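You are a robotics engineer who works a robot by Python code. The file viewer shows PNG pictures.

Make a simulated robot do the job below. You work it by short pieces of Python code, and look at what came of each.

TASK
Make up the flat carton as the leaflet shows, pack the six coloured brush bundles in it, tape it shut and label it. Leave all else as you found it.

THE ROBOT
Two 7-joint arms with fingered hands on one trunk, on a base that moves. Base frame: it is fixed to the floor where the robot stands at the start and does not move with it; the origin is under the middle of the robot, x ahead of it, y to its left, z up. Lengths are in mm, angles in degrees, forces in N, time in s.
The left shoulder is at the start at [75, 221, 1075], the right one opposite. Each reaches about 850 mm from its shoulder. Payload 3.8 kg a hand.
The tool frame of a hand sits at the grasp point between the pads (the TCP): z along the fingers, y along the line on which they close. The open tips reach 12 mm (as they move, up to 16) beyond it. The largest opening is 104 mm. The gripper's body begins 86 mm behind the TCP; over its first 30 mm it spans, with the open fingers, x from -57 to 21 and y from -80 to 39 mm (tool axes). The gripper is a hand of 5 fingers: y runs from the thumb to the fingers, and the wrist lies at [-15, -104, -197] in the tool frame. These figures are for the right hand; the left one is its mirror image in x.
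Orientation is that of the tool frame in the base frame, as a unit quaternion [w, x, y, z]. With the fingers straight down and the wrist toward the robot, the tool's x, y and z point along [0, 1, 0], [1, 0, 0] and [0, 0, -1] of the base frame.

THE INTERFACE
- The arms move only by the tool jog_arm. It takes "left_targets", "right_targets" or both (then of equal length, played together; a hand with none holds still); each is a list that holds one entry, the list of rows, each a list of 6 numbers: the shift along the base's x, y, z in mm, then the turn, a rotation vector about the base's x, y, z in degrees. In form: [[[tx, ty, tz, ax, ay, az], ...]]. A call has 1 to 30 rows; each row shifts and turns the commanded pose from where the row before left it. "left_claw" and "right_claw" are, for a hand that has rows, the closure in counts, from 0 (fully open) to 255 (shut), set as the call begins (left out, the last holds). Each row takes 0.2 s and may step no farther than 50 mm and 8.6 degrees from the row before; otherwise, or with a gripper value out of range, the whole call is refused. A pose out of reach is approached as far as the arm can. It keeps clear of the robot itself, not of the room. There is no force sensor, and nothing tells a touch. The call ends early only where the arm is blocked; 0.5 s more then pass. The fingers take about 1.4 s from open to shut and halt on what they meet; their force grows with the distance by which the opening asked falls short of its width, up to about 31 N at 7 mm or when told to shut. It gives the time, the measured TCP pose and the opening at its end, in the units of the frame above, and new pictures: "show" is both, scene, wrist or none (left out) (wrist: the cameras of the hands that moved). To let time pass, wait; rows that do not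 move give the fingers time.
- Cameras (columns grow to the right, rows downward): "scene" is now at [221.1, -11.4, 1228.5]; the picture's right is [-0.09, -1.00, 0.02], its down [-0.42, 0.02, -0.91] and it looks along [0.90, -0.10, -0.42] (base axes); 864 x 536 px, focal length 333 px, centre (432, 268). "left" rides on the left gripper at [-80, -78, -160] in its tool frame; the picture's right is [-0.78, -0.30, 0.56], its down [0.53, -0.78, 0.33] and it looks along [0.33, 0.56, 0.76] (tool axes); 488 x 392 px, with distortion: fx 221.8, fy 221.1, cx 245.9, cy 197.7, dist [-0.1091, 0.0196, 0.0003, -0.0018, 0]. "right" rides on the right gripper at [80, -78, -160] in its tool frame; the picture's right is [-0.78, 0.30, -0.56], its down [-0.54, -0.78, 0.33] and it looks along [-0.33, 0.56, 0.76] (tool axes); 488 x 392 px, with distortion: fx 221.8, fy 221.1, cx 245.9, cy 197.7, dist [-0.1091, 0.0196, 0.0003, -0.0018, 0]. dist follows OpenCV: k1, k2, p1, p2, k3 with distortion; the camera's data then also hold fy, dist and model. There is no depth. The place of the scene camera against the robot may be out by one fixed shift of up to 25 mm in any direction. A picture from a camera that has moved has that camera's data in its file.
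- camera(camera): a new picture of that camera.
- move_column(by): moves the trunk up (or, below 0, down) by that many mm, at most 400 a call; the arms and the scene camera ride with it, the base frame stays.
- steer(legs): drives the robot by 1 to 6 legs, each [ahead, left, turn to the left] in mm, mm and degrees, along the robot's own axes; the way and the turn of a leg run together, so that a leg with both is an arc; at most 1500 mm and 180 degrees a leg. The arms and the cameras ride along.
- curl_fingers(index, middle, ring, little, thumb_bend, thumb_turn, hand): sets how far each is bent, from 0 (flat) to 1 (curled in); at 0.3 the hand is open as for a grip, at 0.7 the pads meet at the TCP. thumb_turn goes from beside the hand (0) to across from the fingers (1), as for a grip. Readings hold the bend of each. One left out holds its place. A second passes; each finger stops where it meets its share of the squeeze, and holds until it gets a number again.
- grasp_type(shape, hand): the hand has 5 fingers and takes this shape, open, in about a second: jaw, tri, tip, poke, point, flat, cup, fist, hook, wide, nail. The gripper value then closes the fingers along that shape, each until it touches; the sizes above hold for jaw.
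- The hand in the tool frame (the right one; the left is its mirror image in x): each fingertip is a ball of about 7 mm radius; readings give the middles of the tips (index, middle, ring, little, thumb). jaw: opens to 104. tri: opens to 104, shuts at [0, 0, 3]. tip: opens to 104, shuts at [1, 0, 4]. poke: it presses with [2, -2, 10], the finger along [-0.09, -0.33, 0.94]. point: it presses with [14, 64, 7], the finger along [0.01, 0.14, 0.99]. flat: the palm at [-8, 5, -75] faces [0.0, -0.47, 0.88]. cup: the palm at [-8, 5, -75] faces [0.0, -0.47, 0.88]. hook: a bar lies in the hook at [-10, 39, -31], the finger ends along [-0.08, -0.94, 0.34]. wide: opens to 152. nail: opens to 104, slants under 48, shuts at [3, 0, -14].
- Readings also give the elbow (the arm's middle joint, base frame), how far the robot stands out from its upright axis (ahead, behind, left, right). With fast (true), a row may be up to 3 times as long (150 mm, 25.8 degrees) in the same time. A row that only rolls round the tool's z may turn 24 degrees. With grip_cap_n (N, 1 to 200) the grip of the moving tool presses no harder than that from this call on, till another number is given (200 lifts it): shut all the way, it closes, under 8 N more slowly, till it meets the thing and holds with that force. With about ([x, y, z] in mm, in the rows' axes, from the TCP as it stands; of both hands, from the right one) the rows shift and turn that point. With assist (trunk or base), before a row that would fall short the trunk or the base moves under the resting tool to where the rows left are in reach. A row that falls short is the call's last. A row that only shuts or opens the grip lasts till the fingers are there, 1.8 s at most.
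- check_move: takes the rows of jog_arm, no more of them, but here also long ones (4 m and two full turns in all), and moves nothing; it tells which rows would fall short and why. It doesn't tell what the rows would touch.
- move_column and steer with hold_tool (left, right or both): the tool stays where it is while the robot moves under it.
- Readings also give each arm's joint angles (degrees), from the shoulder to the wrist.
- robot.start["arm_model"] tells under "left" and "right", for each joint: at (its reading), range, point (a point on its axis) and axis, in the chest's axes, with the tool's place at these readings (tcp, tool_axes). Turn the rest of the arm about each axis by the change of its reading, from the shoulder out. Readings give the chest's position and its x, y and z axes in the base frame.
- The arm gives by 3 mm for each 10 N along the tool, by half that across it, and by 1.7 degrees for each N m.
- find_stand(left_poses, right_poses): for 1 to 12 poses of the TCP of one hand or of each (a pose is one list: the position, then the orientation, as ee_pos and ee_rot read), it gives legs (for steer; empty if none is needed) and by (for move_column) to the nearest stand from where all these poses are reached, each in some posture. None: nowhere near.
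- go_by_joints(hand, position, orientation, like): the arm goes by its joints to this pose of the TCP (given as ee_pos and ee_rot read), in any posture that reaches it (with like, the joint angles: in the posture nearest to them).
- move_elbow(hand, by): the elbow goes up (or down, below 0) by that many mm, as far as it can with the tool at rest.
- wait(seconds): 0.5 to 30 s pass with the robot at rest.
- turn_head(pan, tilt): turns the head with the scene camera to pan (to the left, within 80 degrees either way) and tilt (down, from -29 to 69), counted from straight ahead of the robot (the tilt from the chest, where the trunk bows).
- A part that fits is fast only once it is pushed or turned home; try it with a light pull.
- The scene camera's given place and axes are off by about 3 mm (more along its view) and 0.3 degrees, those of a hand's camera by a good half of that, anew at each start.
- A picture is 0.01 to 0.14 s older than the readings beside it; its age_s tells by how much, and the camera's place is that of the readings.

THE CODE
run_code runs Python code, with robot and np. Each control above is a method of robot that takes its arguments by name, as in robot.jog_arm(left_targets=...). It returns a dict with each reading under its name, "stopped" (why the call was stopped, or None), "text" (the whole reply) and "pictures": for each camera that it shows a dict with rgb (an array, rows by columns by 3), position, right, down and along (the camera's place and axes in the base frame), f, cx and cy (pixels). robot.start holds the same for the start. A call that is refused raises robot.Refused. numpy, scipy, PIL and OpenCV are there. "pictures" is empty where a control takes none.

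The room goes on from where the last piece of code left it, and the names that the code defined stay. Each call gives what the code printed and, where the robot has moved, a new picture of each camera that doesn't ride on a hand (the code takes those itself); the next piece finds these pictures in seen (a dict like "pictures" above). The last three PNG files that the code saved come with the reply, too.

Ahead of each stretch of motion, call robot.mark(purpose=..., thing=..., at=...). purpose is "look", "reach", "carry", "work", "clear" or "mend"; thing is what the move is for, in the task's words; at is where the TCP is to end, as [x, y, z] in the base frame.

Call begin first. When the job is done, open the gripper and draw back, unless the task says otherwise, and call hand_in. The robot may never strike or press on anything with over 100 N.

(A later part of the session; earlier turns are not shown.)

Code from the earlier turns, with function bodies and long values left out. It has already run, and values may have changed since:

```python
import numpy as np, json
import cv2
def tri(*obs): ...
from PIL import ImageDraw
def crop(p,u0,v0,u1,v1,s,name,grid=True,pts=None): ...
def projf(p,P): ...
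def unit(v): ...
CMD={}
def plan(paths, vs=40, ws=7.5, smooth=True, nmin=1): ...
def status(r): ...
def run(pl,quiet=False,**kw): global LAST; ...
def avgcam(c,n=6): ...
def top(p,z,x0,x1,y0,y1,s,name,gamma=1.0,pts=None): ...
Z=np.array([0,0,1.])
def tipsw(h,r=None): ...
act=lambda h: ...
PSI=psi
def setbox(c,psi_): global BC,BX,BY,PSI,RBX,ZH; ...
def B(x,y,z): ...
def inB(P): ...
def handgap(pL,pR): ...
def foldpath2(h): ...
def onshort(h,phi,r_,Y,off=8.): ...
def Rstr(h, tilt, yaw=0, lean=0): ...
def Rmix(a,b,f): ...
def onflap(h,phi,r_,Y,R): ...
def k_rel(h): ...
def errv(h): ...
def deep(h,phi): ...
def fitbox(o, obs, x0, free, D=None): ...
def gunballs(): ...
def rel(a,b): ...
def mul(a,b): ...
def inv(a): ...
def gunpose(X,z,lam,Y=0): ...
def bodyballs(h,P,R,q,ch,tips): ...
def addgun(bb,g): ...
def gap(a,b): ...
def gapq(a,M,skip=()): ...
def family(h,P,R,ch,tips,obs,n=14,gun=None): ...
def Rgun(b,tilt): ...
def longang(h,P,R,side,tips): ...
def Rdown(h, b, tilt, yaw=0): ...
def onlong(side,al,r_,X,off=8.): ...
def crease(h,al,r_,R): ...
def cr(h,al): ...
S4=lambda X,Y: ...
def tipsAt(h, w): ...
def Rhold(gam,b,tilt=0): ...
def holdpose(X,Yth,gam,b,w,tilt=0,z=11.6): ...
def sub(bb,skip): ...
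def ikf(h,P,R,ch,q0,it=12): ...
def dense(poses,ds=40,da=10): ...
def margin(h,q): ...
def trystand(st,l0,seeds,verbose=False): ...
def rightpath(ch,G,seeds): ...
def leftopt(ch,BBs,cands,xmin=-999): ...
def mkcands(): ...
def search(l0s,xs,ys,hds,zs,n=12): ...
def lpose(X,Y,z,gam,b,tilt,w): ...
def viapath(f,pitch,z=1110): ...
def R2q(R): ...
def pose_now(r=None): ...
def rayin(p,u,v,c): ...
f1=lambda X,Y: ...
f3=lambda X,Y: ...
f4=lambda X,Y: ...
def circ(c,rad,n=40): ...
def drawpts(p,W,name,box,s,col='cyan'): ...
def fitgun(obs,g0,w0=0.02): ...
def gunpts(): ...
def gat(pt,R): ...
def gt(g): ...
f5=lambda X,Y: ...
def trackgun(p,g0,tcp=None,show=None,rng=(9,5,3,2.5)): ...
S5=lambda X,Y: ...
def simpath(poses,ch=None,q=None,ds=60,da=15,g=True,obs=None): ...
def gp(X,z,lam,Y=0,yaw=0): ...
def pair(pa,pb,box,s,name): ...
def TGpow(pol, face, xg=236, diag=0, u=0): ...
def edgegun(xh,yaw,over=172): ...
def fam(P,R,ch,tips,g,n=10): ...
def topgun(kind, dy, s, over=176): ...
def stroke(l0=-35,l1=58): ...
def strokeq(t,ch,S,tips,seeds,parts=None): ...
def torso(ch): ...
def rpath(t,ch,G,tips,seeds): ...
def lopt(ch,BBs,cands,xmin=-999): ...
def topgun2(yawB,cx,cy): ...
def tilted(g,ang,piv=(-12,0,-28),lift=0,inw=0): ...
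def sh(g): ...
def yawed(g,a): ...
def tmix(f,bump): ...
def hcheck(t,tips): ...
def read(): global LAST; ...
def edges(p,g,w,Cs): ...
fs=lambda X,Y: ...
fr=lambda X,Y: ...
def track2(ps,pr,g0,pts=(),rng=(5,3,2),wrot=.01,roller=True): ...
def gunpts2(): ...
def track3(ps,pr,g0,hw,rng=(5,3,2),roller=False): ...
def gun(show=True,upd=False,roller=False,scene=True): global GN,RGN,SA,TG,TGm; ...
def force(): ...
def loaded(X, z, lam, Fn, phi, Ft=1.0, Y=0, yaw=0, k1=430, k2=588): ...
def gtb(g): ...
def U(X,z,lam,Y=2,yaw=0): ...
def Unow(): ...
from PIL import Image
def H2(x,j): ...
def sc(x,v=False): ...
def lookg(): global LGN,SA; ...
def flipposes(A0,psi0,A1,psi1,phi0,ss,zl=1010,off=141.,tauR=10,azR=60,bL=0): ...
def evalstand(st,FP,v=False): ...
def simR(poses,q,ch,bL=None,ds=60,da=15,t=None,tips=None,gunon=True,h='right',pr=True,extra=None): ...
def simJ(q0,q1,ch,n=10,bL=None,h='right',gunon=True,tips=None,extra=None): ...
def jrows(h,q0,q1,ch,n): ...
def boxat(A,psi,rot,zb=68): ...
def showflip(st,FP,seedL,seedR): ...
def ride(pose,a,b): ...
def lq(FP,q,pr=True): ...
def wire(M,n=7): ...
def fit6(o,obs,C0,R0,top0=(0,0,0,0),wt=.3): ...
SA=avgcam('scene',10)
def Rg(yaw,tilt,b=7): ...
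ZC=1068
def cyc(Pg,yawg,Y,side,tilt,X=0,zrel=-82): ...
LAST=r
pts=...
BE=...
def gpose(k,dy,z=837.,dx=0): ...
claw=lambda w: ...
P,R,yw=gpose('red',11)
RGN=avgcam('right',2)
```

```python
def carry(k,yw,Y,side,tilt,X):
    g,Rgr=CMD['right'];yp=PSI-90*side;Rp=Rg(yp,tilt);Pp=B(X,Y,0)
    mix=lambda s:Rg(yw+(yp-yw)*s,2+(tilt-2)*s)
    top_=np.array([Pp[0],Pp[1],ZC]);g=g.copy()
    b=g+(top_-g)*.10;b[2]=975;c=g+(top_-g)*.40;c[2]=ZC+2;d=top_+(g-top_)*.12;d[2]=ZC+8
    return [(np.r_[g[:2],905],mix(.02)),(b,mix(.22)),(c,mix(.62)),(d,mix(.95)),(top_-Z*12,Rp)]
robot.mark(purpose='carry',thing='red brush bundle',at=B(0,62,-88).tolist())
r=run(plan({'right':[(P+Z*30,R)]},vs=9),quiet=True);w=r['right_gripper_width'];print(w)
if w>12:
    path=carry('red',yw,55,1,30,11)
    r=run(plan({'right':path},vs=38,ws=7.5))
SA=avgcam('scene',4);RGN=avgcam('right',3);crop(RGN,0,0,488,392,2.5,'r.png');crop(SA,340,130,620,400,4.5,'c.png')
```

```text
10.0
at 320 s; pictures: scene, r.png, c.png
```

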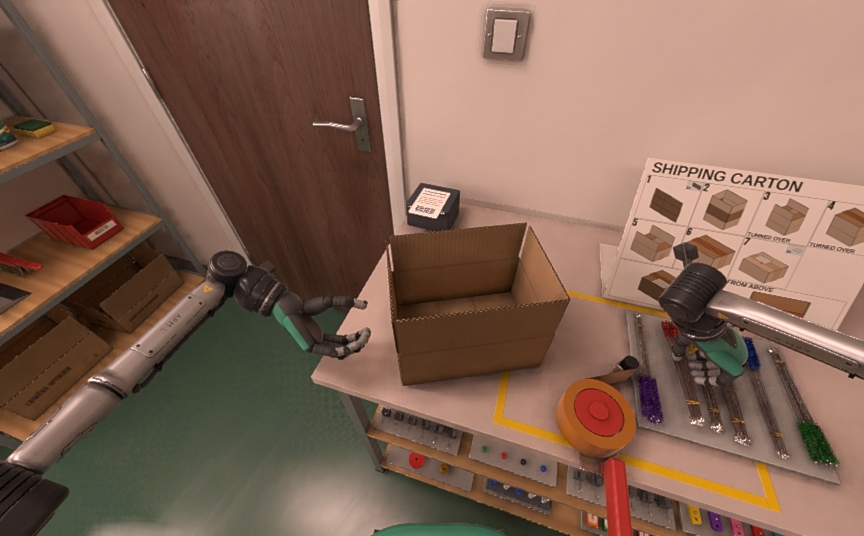

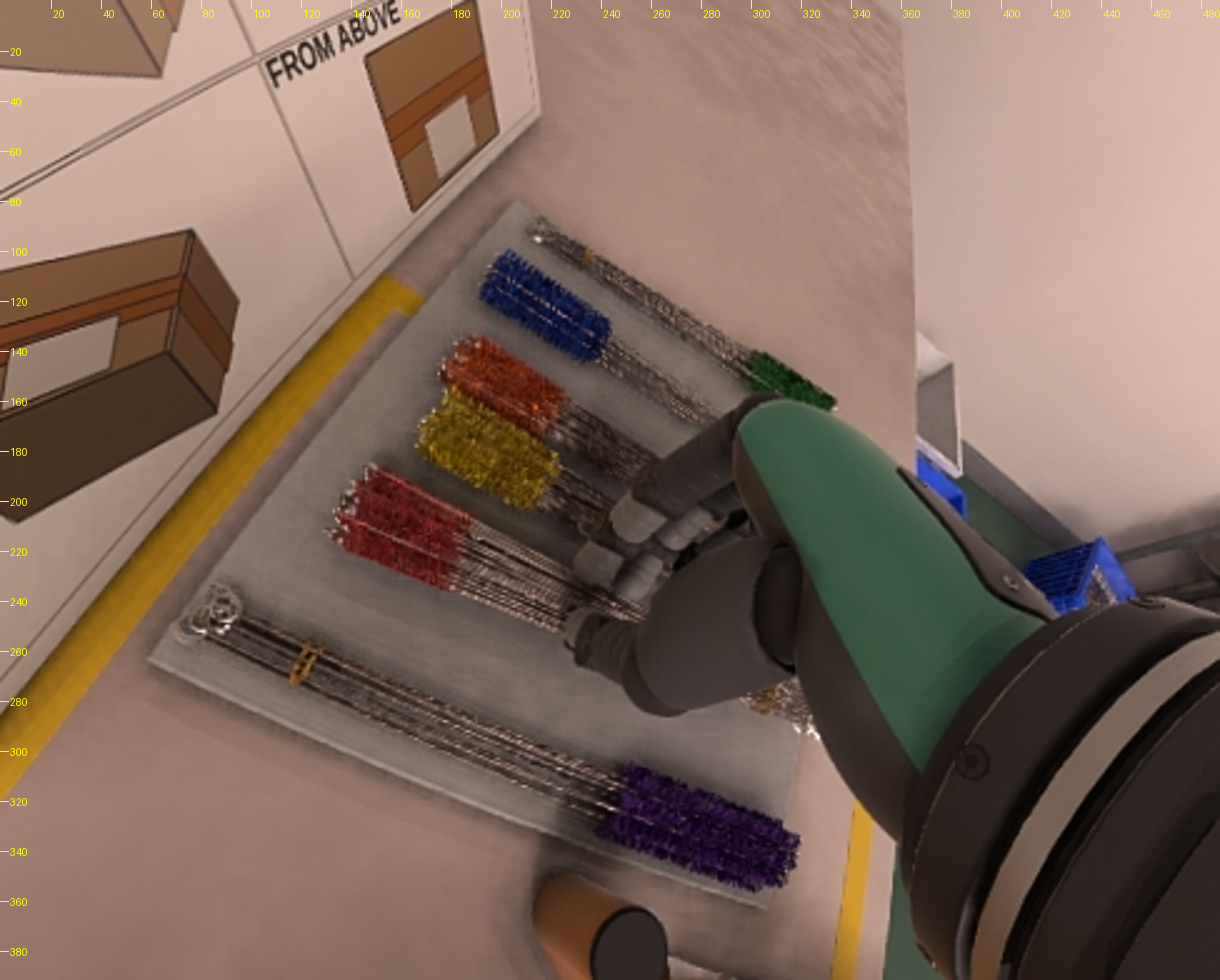

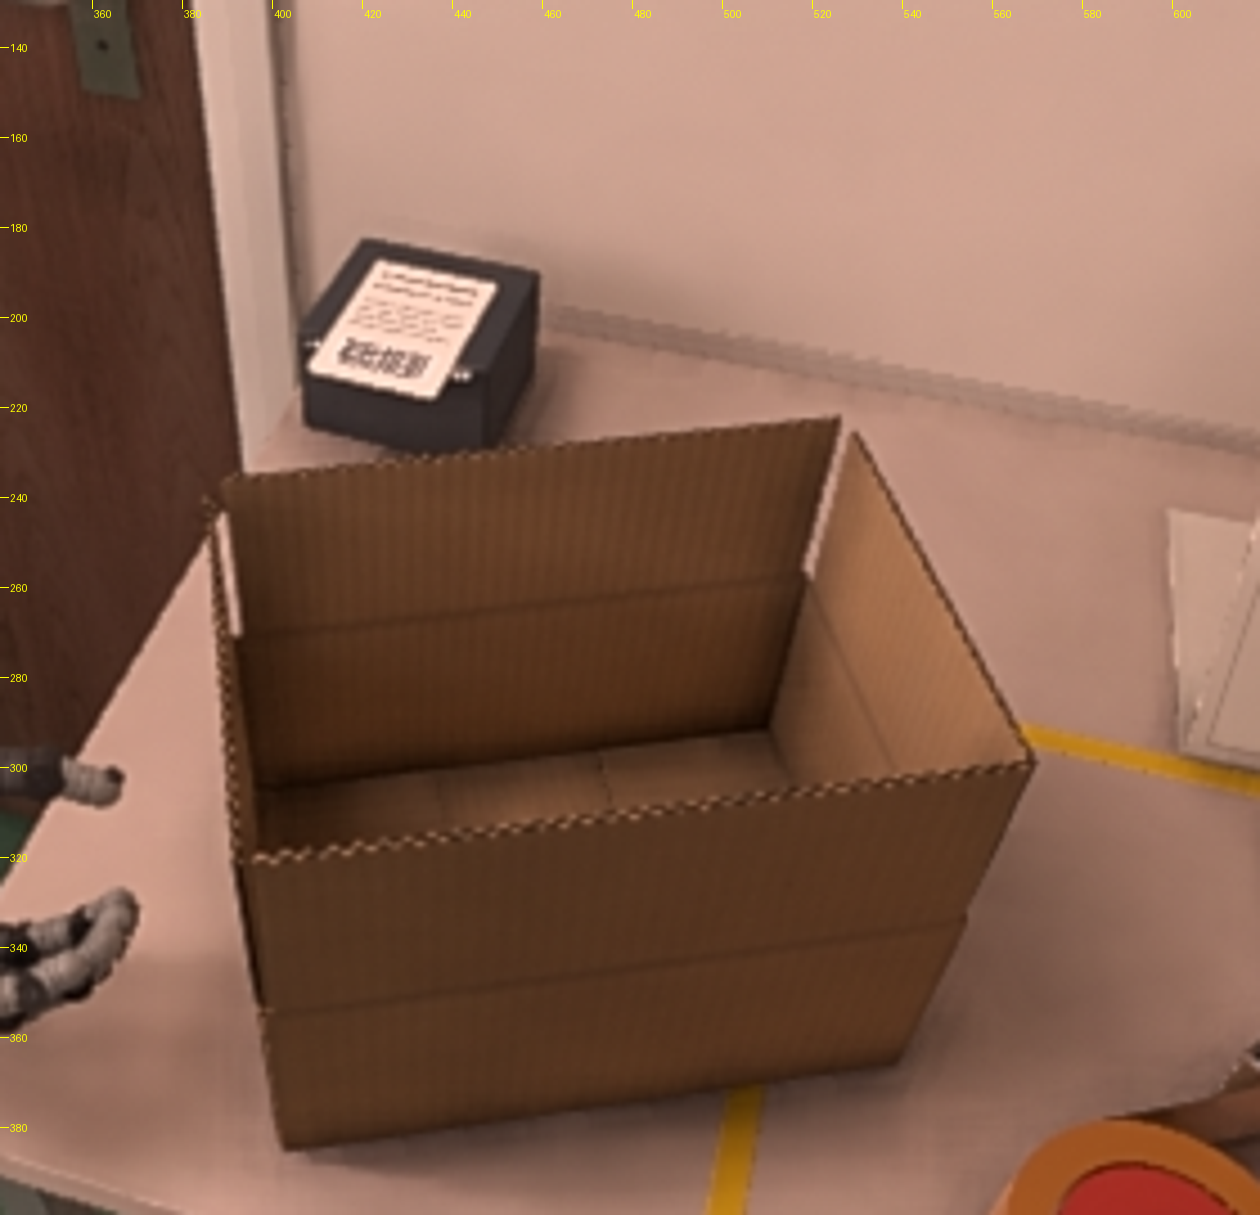

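```python
status(LAST);print(LAST['right_fingertips'])
RGN=avgcam('right',6);SA=avgcam('scene',8);crop(RGN,110,160,340,310,6,'r.png');crop(SA,640,300,780,450,8,'c.png')
print(tri((SA,669,323),(RGN,139,201)),tri((SA,697,423),(RGN,323,287)))
```

```text
t 320.5 stopped: None
  left [641.1 -66.8 928. ] err [-1.7 -1.4 -0.2] [-0.   0.1 -0.2] w 36.1 bend [0.57, 0.56, 0.56, 0.57, 0.56, 1.0] q [ 24  37 -28  75 -79  88 -56] elb [ 488. -431. 1089.]
  right [1208.    52.3  867.5] err [-0.2  1.8  0.5] [ 0.  -0.1 -0.2] w 10.0 bend [0.67, 0.67, 0.67, 0.7, 0.65, 1.0] q [  35   63  -60   97 -143   96  -36] elb [1316. -214. 1177.]
[[6.6, 10.1, 4.4], [-10.8, 11.3, 3.1], [-26.8, 12.0, -0.5], [-43.7, 8.2, -11.8], [0.2, -13.4, 2.9]]
(array([1207.9,  142.8,  844.6]), [1.0, 1.0]) (array([1208.5,  -60.6,  850.8]), [1.6, 1.6])
at 320 s; pictures: r.png, c.png
```

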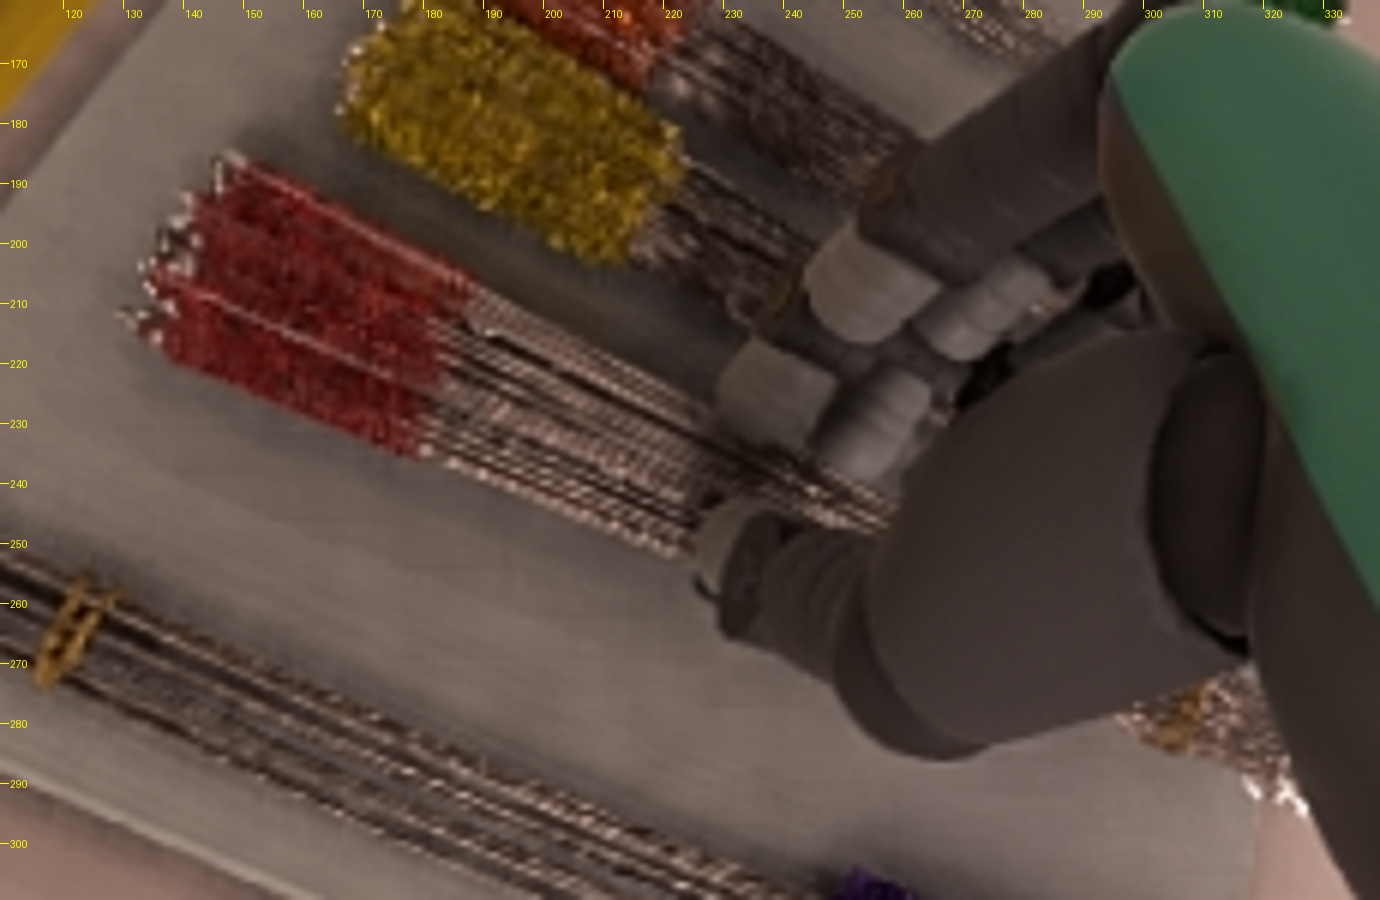

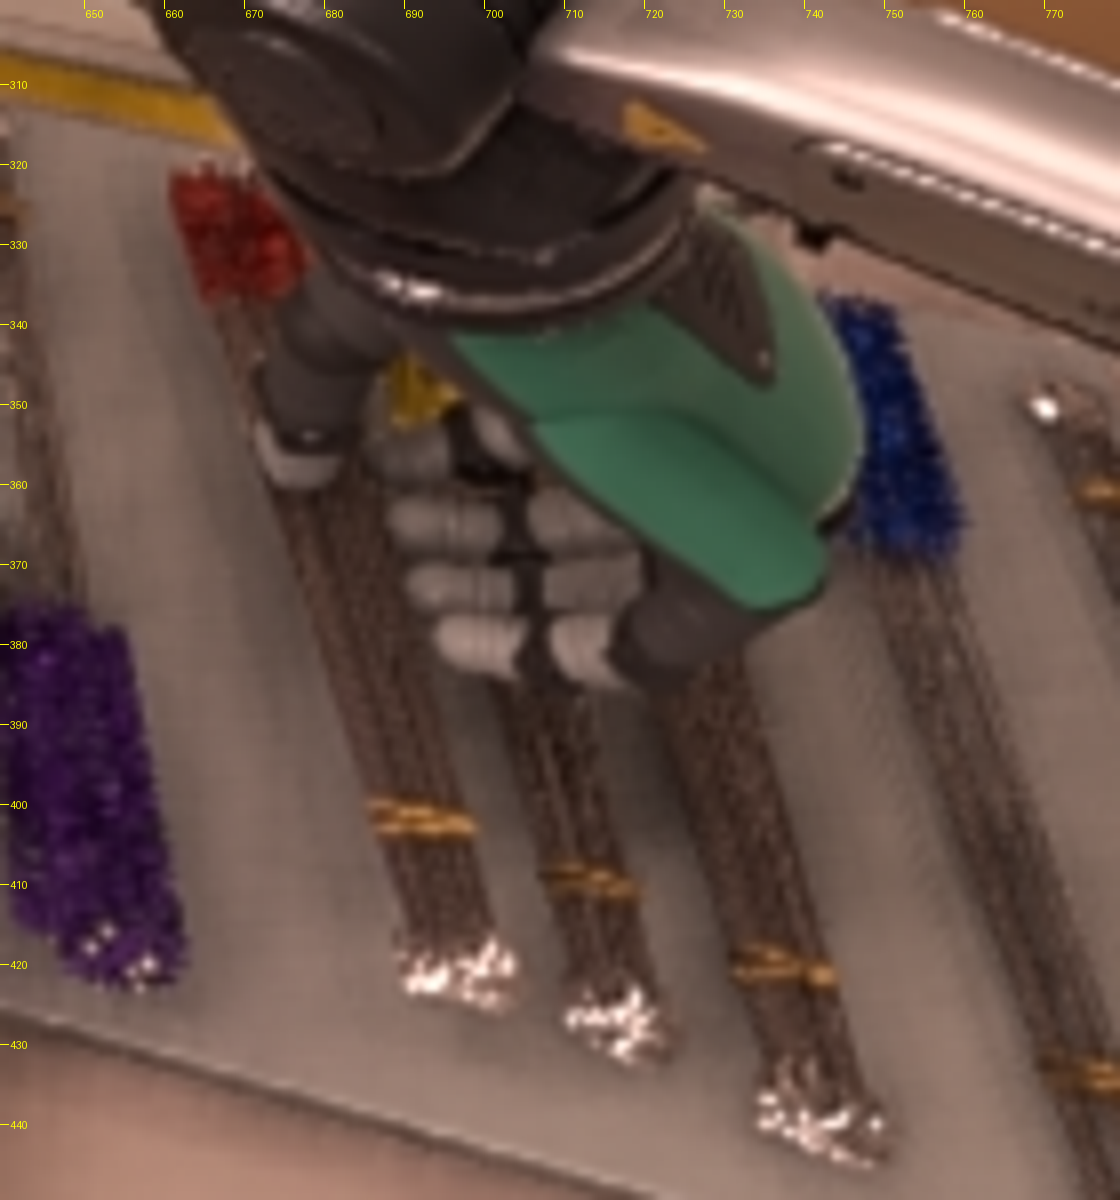

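```python
robot.mark(purpose='mend',thing='red brush bundle',at=(P+[-10,0,0]).tolist())
P1=P+[-10,0,0]
r=run(plan({'right':[(P1+Z*24,R),(P1+Z*14,R)]},vs=[8,5]),quiet=True)
r=run(plan({'right':[(P1+Z*13,R),(P1+Z*5,R),(P1-Z*1,R)]},vs=[.5,4,3],smooth=False),right_claw=claw(21));print(tipsw('right'))
RGN=avgcam('right',4);SA=avgcam('scene',4);crop(RGN,110,160,340,330,6,'r.png');crop(SA,630,300,770,450,8,'c.png')
```

```text
t 324.4 stopped: None
  left [641.9 -67.7 928.9] err [-0.9 -2.3  0.7] [ 0.1 -0.  -0.1] w 36.1 bend [0.57, 0.56, 0.56, 0.57, 0.56, 1.0] q [ 24  37 -28  75 -79  88 -56] elb [ 488. -431. 1089.]
  right [1199.2   51.5  840.5] err [1.  1.  4.5] [ 0.3 -0.6 -0.4] w 27.6 bend [0.59, 0.62, 0.6, 0.59, 0.59, 1.0] q [  35   59  -62   92 -146   94  -35] elb [1307. -208. 1163.]
[[1220.3   57.7  836.9]
 [1218.4   39.7  837. ]
 [1219.3   24.5  836.1]
 [1220.9    7.5  846.5]
 [1177.3   52.6  838.7]]
at 324 s; pictures: scene, r.png, c.png
```

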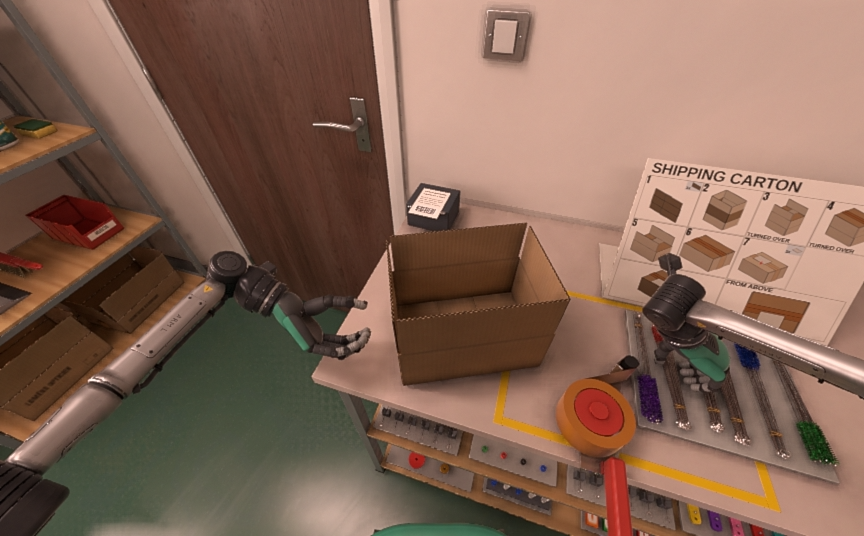

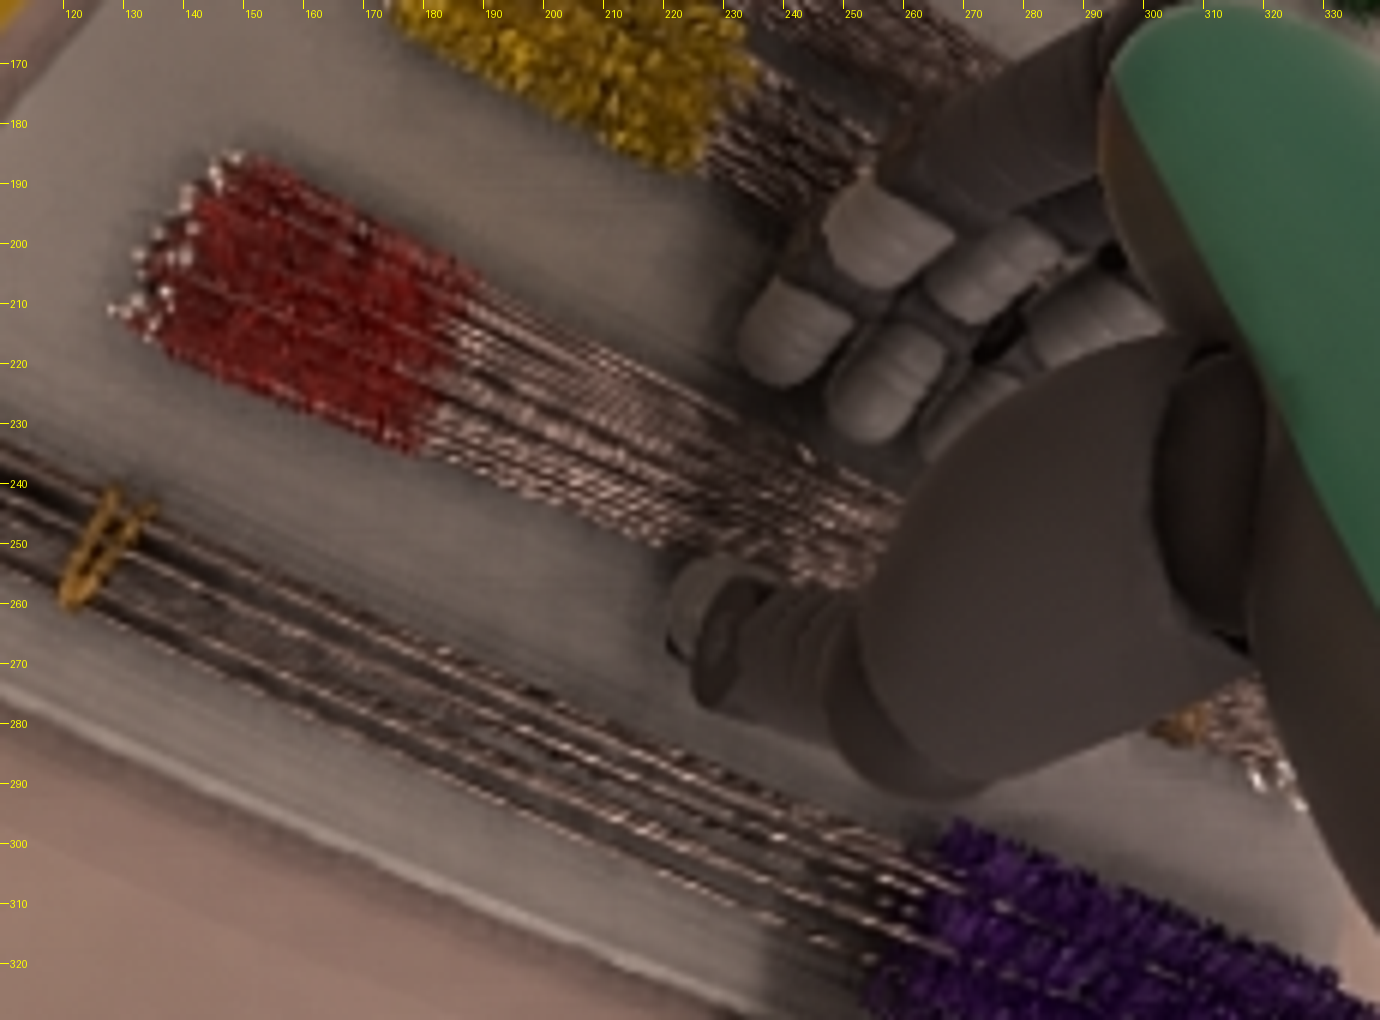

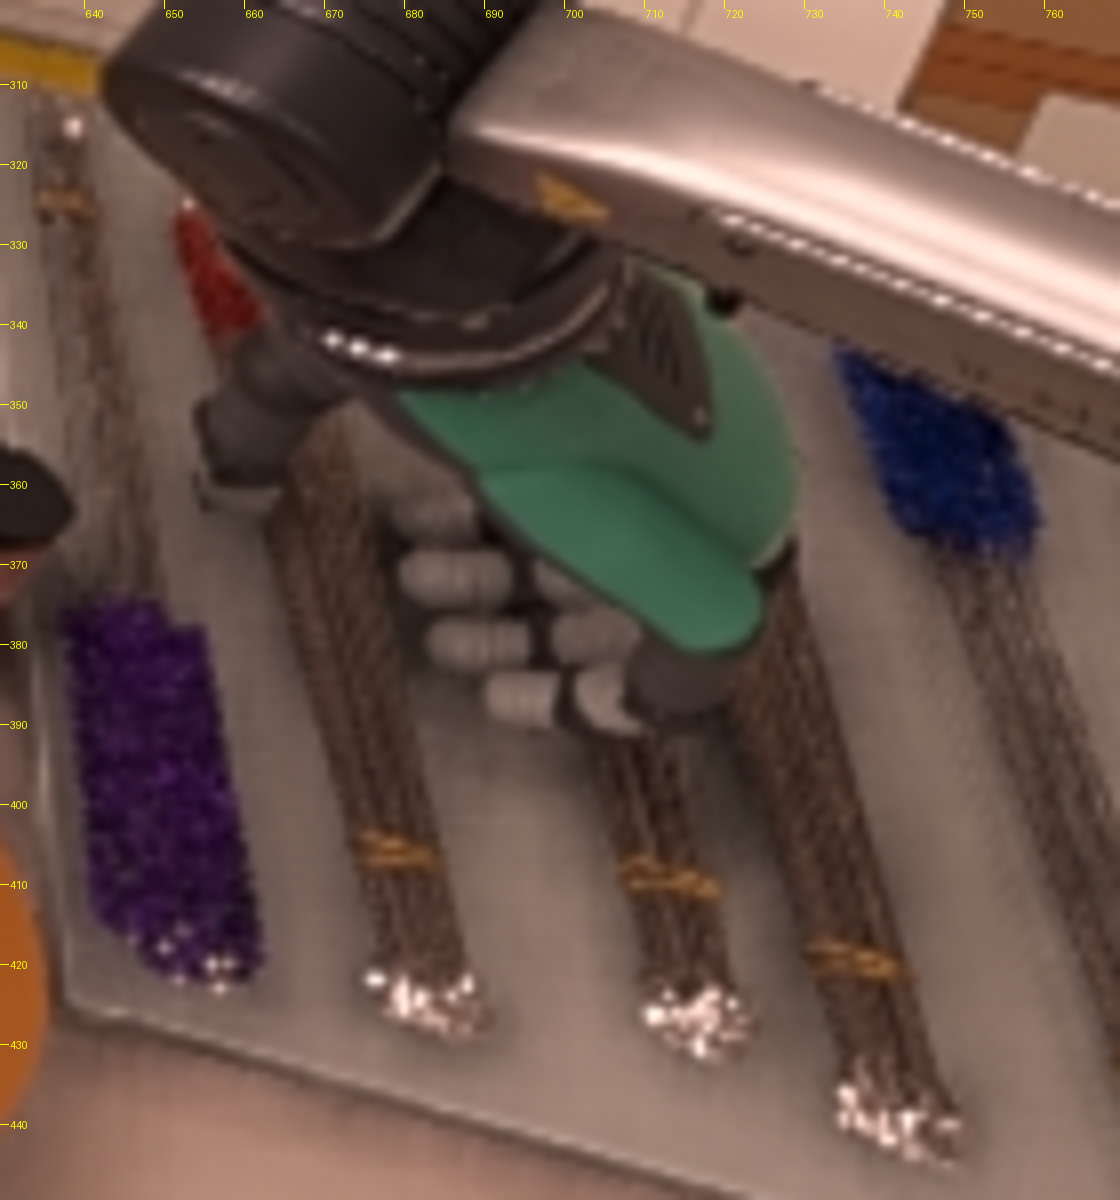

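```python
def planeview(p,O,ex,ey,x0,x1,y0,y1,s,name,pts=()):
    W=int((x1-x0)*s);H=int((y1-y0)*s);A,Bb=np.meshgrid(x0+(np.arange(W)+.5)/s,y1-(np.arange(H)+.5)/s)
    uv=np.array(projf(p,O+A.ravel()[:,None]*ex+Bb.ravel()[:,None]*ey)).reshape(H,W,2).astype(np.float32)
    im=Image.fromarray(cv2.remap(p['rgb'],uv[...,0],uv[...,1],cv2.INTER_CUBIC));d=ImageDraw.Draw(im)
    for x in range(int(x0//10+1)*10,int(x1),10): d.line([((x-x0)*s,0),((x-x0)*s,8)],fill='yellow');d.text(((x-x0)*s+2,8),str(x),fill='yellow')
    for y in range(int(y0//10+1)*10,int(y1),10): d.line([(0,(y1-y)*s),(8,(y1-y)*s)],fill='yellow');d.text((10,(y1-y)*s-5),str(y),fill='yellow')
    for q in pts: x=(q[0]-x0)*s;y=(y1-q[1])*s;d.ellipse([x-7*s,y-7*s,x+7*s,y+7*s],outline='cyan')
    im.save(name)
Pl,Rl=act('left');SA=avgcam('scene',12);T=np.array(LAST['left_fingertips'])
print(Rl.inv().apply(unit(SA['position']-Pl)))
planeview(SA,Pl+Rl.apply([27,0,0]),Rl.apply([0,1,0]),Rl.apply([0,0,-1]),-70,90,-30,100,8,'c.png',[(T[2,1],-T[2,2])])
LGN=avgcam('left',4)
planeview(LGN,Pl+Rl.apply([-6,0,0]),Rl.apply([0,1,0]),Rl.apply([0,0,-1]),-70,90,-30,100,8,'l.png',[(T[0,1],-T[0,2]),(T[4,1],-T[4,2])])
print(robot.start['text'][:1500])
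```

```text
[ 0.9 -0.4  0.1]
time_s: 0.0
left_ee_pos: [429.0, 184.4, 948.2]
left_ee_rot: [0.001, 0.707, 0.707, -0.001]
left_gripper_width: 103.9
left_shape: jaw
left_bend: [0.3, 0.3, 0.3, 0.3, 0.3, 0.97]
left_fingertips: [[-6.0, 58.6, 3.1], [12.0, 59.2, 3.8], [27.2, 60.3, 0.4], [42.7, 57.4, -19.0], [0.0, -58.3, 2.1]]
left_joint angles: [50.7, 44.8, -18.8, 141.8, 47.7, -115.0, 50.1]
left_elbow: [224.5, 421.6, 920.5]
right_ee_pos: [418.2, -105.8, 970.0]
right_ee_rot: [0.0, 0.708, 0.706, 0.0]
right_gripper_width: 103.6
right_shape: jaw
right_bend: [0.3, 0.3, 0.3, 0.3, 0.3, 0.97]
right_fingertips: [[6.4, 59.1, 3.0], [-11.1, 58.9, 3.9], [-28.3, 58.7, -0.3], [-42.7, 57.1, -19.3], [-0.5, -58.9, 2.3]]
right_joint angles: [84.9, 46.6, -52.7, 139.1, 60.3, -110.1, 74.9]
right_elbow: [285.8, -416.5, 1022.9]
trunk travel left (down, up): [-160.0, 296.0]
robot x, y, heading: [-0.5, 1.4, -0.1]
stands out: [505.0, 316.0, 495.0, 481.0]
chest position: [37.9, -0.9, 1082.5]
chest axes: [[0.9738, 0.0, -0.2272], [0.0, 1.0, 0.0], [0.2272, 0.0, 0.9738]]
head pan, tilt: [-5.6, 12.0]
at 324 s; pictures: c.png, l.png
```

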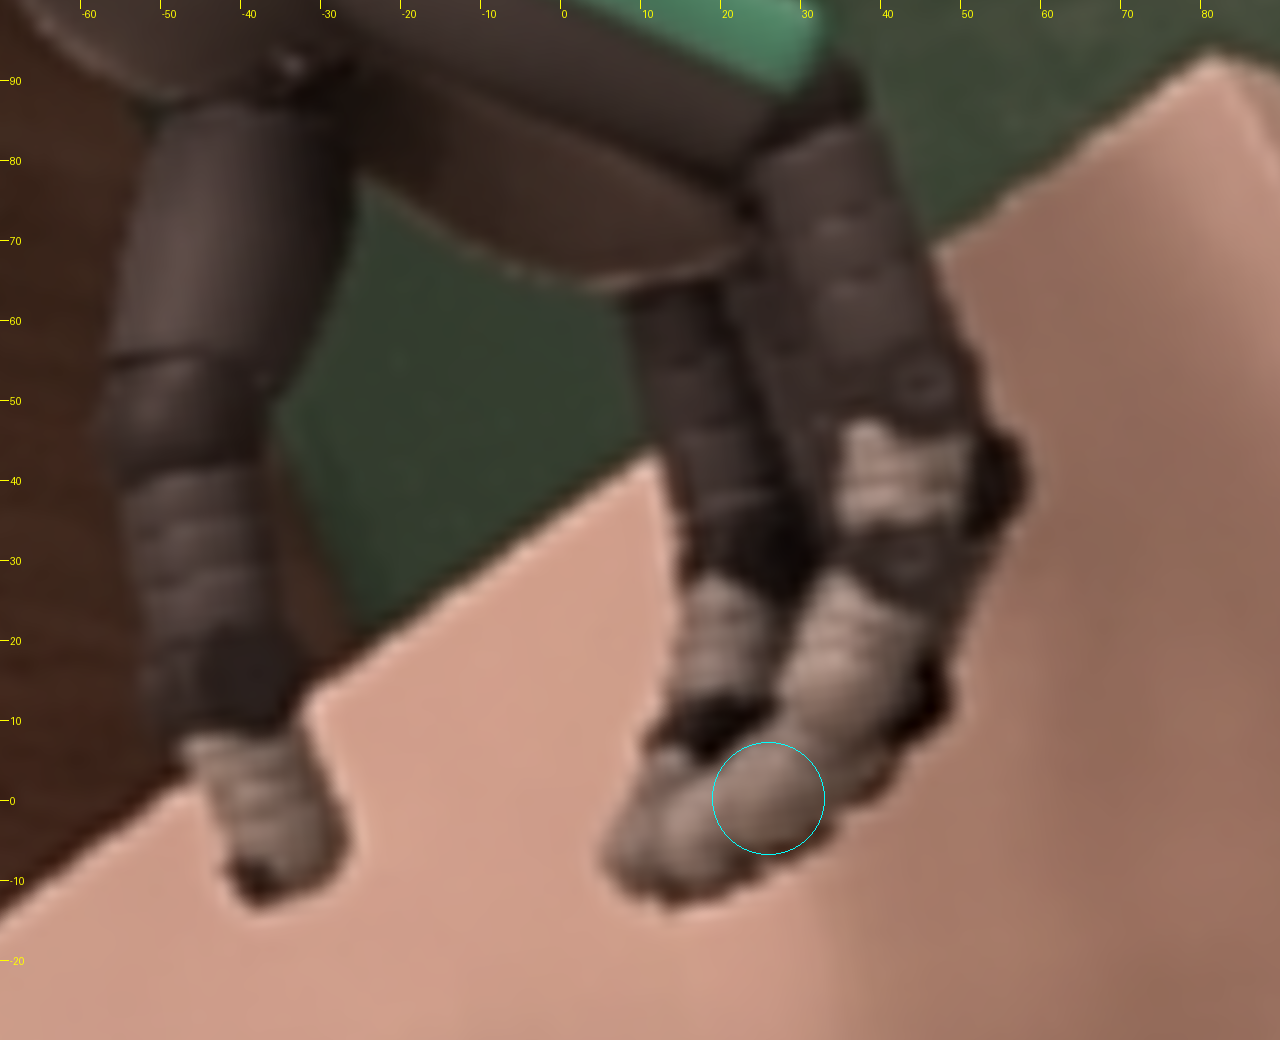

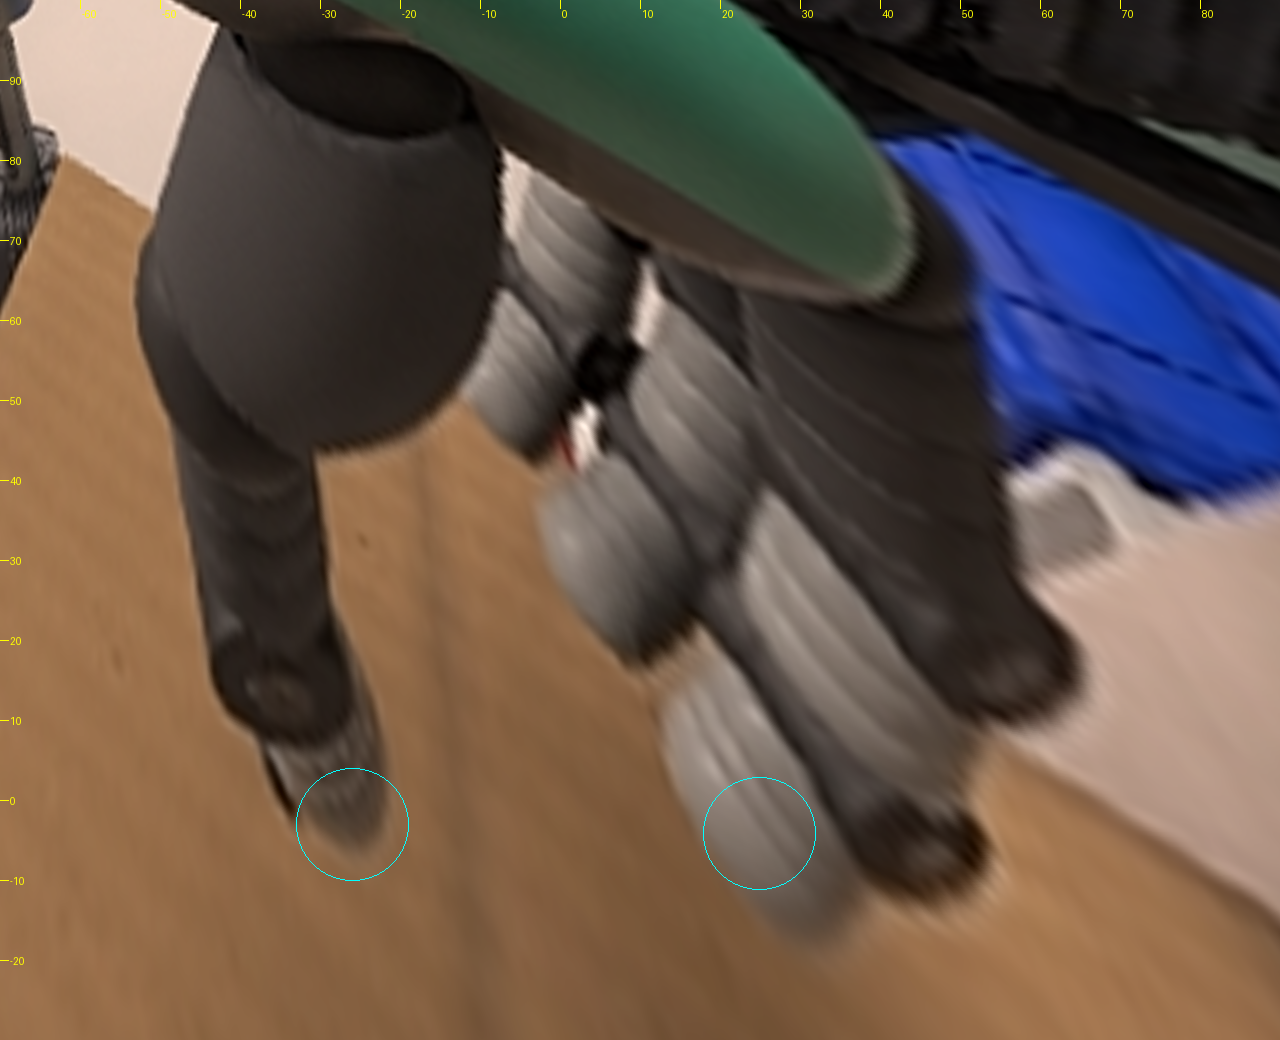

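```python
R=Rg(yw,-1);P1=P+[-12,0,0.5]
r=run(plan({'right':[(P1,R)]},vs=3),quiet=True);print(tipsw('right'))
r=run({'right':[CMD['right']]},right_claw=255,grip_cap_n=12);print(tipsw('right'))
robot.mark(purpose='carry',thing='red brush bundle',at=B(0,62,-88).tolist())
r=run(plan({'right':[(P1+Z*30,R)]},vs=8))
RGN=avgcam('right',4);SA=avgcam('scene',4);crop(RGN,110,160,340,330,6,'r.png');crop(SA,630,300,770,450,8,'c.png')
```

```text
[[1218.9   59.1  839.2]
 [1217.7   42.3  836.9]
 [1218.    25.9  838.5]
 [1219.2    8.9  849.1]
 [1175.9   53.9  838.9]]
t 326.4 stopped: None
  left [641.7 -67.4 929. ] err [-1.1 -2.   0.8] [ 0.1 -0.  -0.1] w 36.1 bend [0.57, 0.56, 0.56, 0.57, 0.56, 1.0] q [ 24  37 -28  75 -79  88 -56] elb [ 488. -431. 1089.]
  right [1196.9   53.   842.3] err [0.7 2.5 4.8] [ 0.1 -0.2 -0.2] w 17.0 bend [0.64, 0.64, 0.64, 0.69, 0.62, 1.0] q [  36   57  -63   91 -148   97  -35] elb [1296. -206. 1161.]
[[1211.3   58.4  839.5]
 [1211.7   42.6  838.3]
 [1211.4   24.7  837.8]
 [1207.     9.1  849. ]
 [1179.6   53.8  839.3]]
t 327.7 stopped: None
  left [641.8 -66.7 928.2] err [-1.  -1.3 -0. ] [-0.   0.1  0. ] w 36.1 bend [0.57, 0.56, 0.56, 0.57, 0.56, 1.0] q [ 24  37 -28  75 -79  88 -56] elb [ 488. -431. 1089.]
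  right [1196.5   52.   866. ] err [ 0.3  1.5 -1.5] [ 0.1  0.  -0.3] w 0.7 bend [0.7, 0.69, 0.7, 0.71, 0.69, 1.0] q [  37   60  -61   96 -146  100  -35] elb [1307. -204. 1170.]
at 328 s; pictures: scene, r.png, c.png
```

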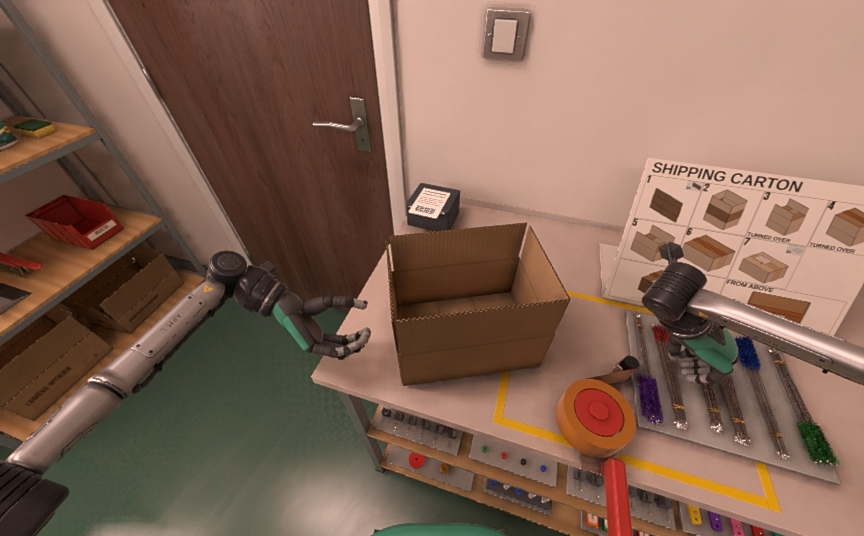

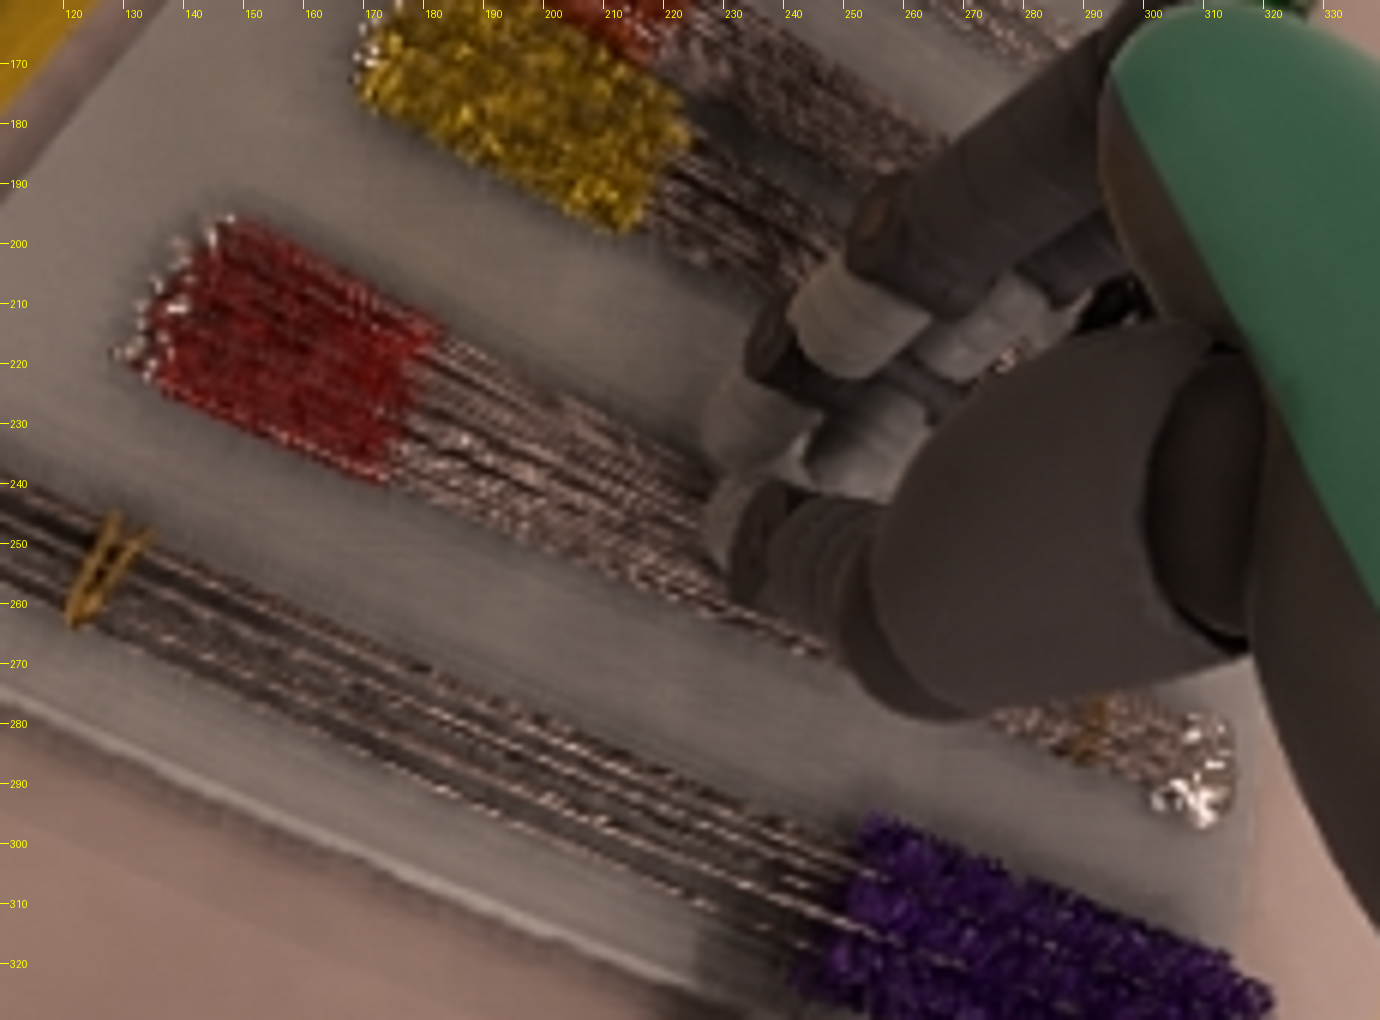

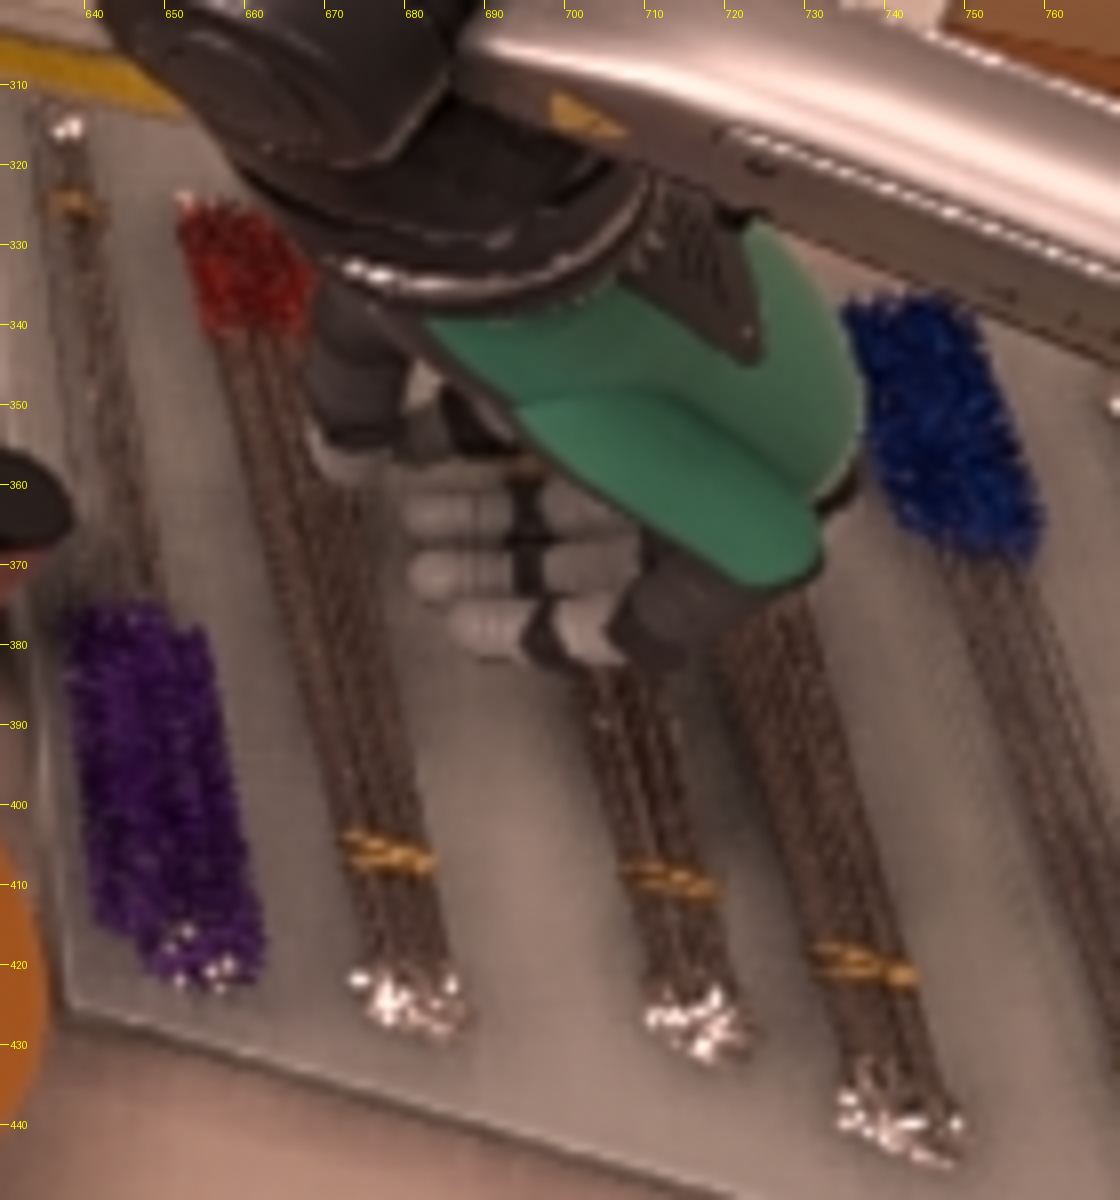

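```python
robot.mark(purpose='mend',thing='red brush bundle',at=P1.tolist())
r=robot.grasp_type(shape='nail',hand='right');LAST=r;print(r['right_fingertips'],r['right_bend'])
Rn=lambda yaw,tilt=0:Rg(yaw,tilt,0)
r=run(plan({'right':[(P1+Z*22,Rn(yw))]},vs=2,nmin=5),right_claw=174);print(r['right_fingertips'],r['right_bend']);print(tipsw('right'))
RGN=avgcam('right',4);SA=avgcam('scene',4);crop(RGN,110,160,340,330,6,'r.png');crop(SA,630,300,770,450,8,'c.png');top(RGN,833,1130,1330,-90,170,4,'l.png',.8)
```

```text
[[1.8, 56.9, 2.8], [-9.1, -4.8, -44.2], [-25.1, -8.4, -53.9], [-35.9, -8.3, -59.0], [-0.4, -56.4, 2.3]] [0.33, 0.91, 0.94, 0.94, 0.35, 0.98]
t 330.2 stopped: None
  left [641.8 -66.5 928.1] err [-1.  -1.1 -0.1] [-0.   0.1  0. ] w 36.1 bend [0.57, 0.56, 0.56, 0.57, 0.56, 1.0] q [ 24  37 -28  75 -79  88 -56] elb [ 488. -431. 1089.]
  right [1194.7   50.7  858.3] err [-1.5  0.2 -1.2] [ 0.   0.3 -0.4] w 37.0 bend [0.7, 0.93, 0.95, 0.96, 0.41, 1.0] q [  39   57  -61   90 -141  101  -42] elb [1294. -196. 1165.]
[[1.4, 22.1, -14.8], [-8.4, -4.5, -48.2], [-24.5, -7.5, -55.8], [-36.8, -8.1, -61.7], [1.2, -29.0, -12.7]] [0.7, 0.93, 0.95, 0.96, 0.41, 1.0]
[[1216.9   51.5  873. ]
 [1190.3   42.4  906.5]
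 [1186.9   26.4  914.1]
 [1186.    14.1  920. ]
 [1165.8   52.6  871.2]]
at 330 s; pictures: scene, r.png, c.png, l.png
```

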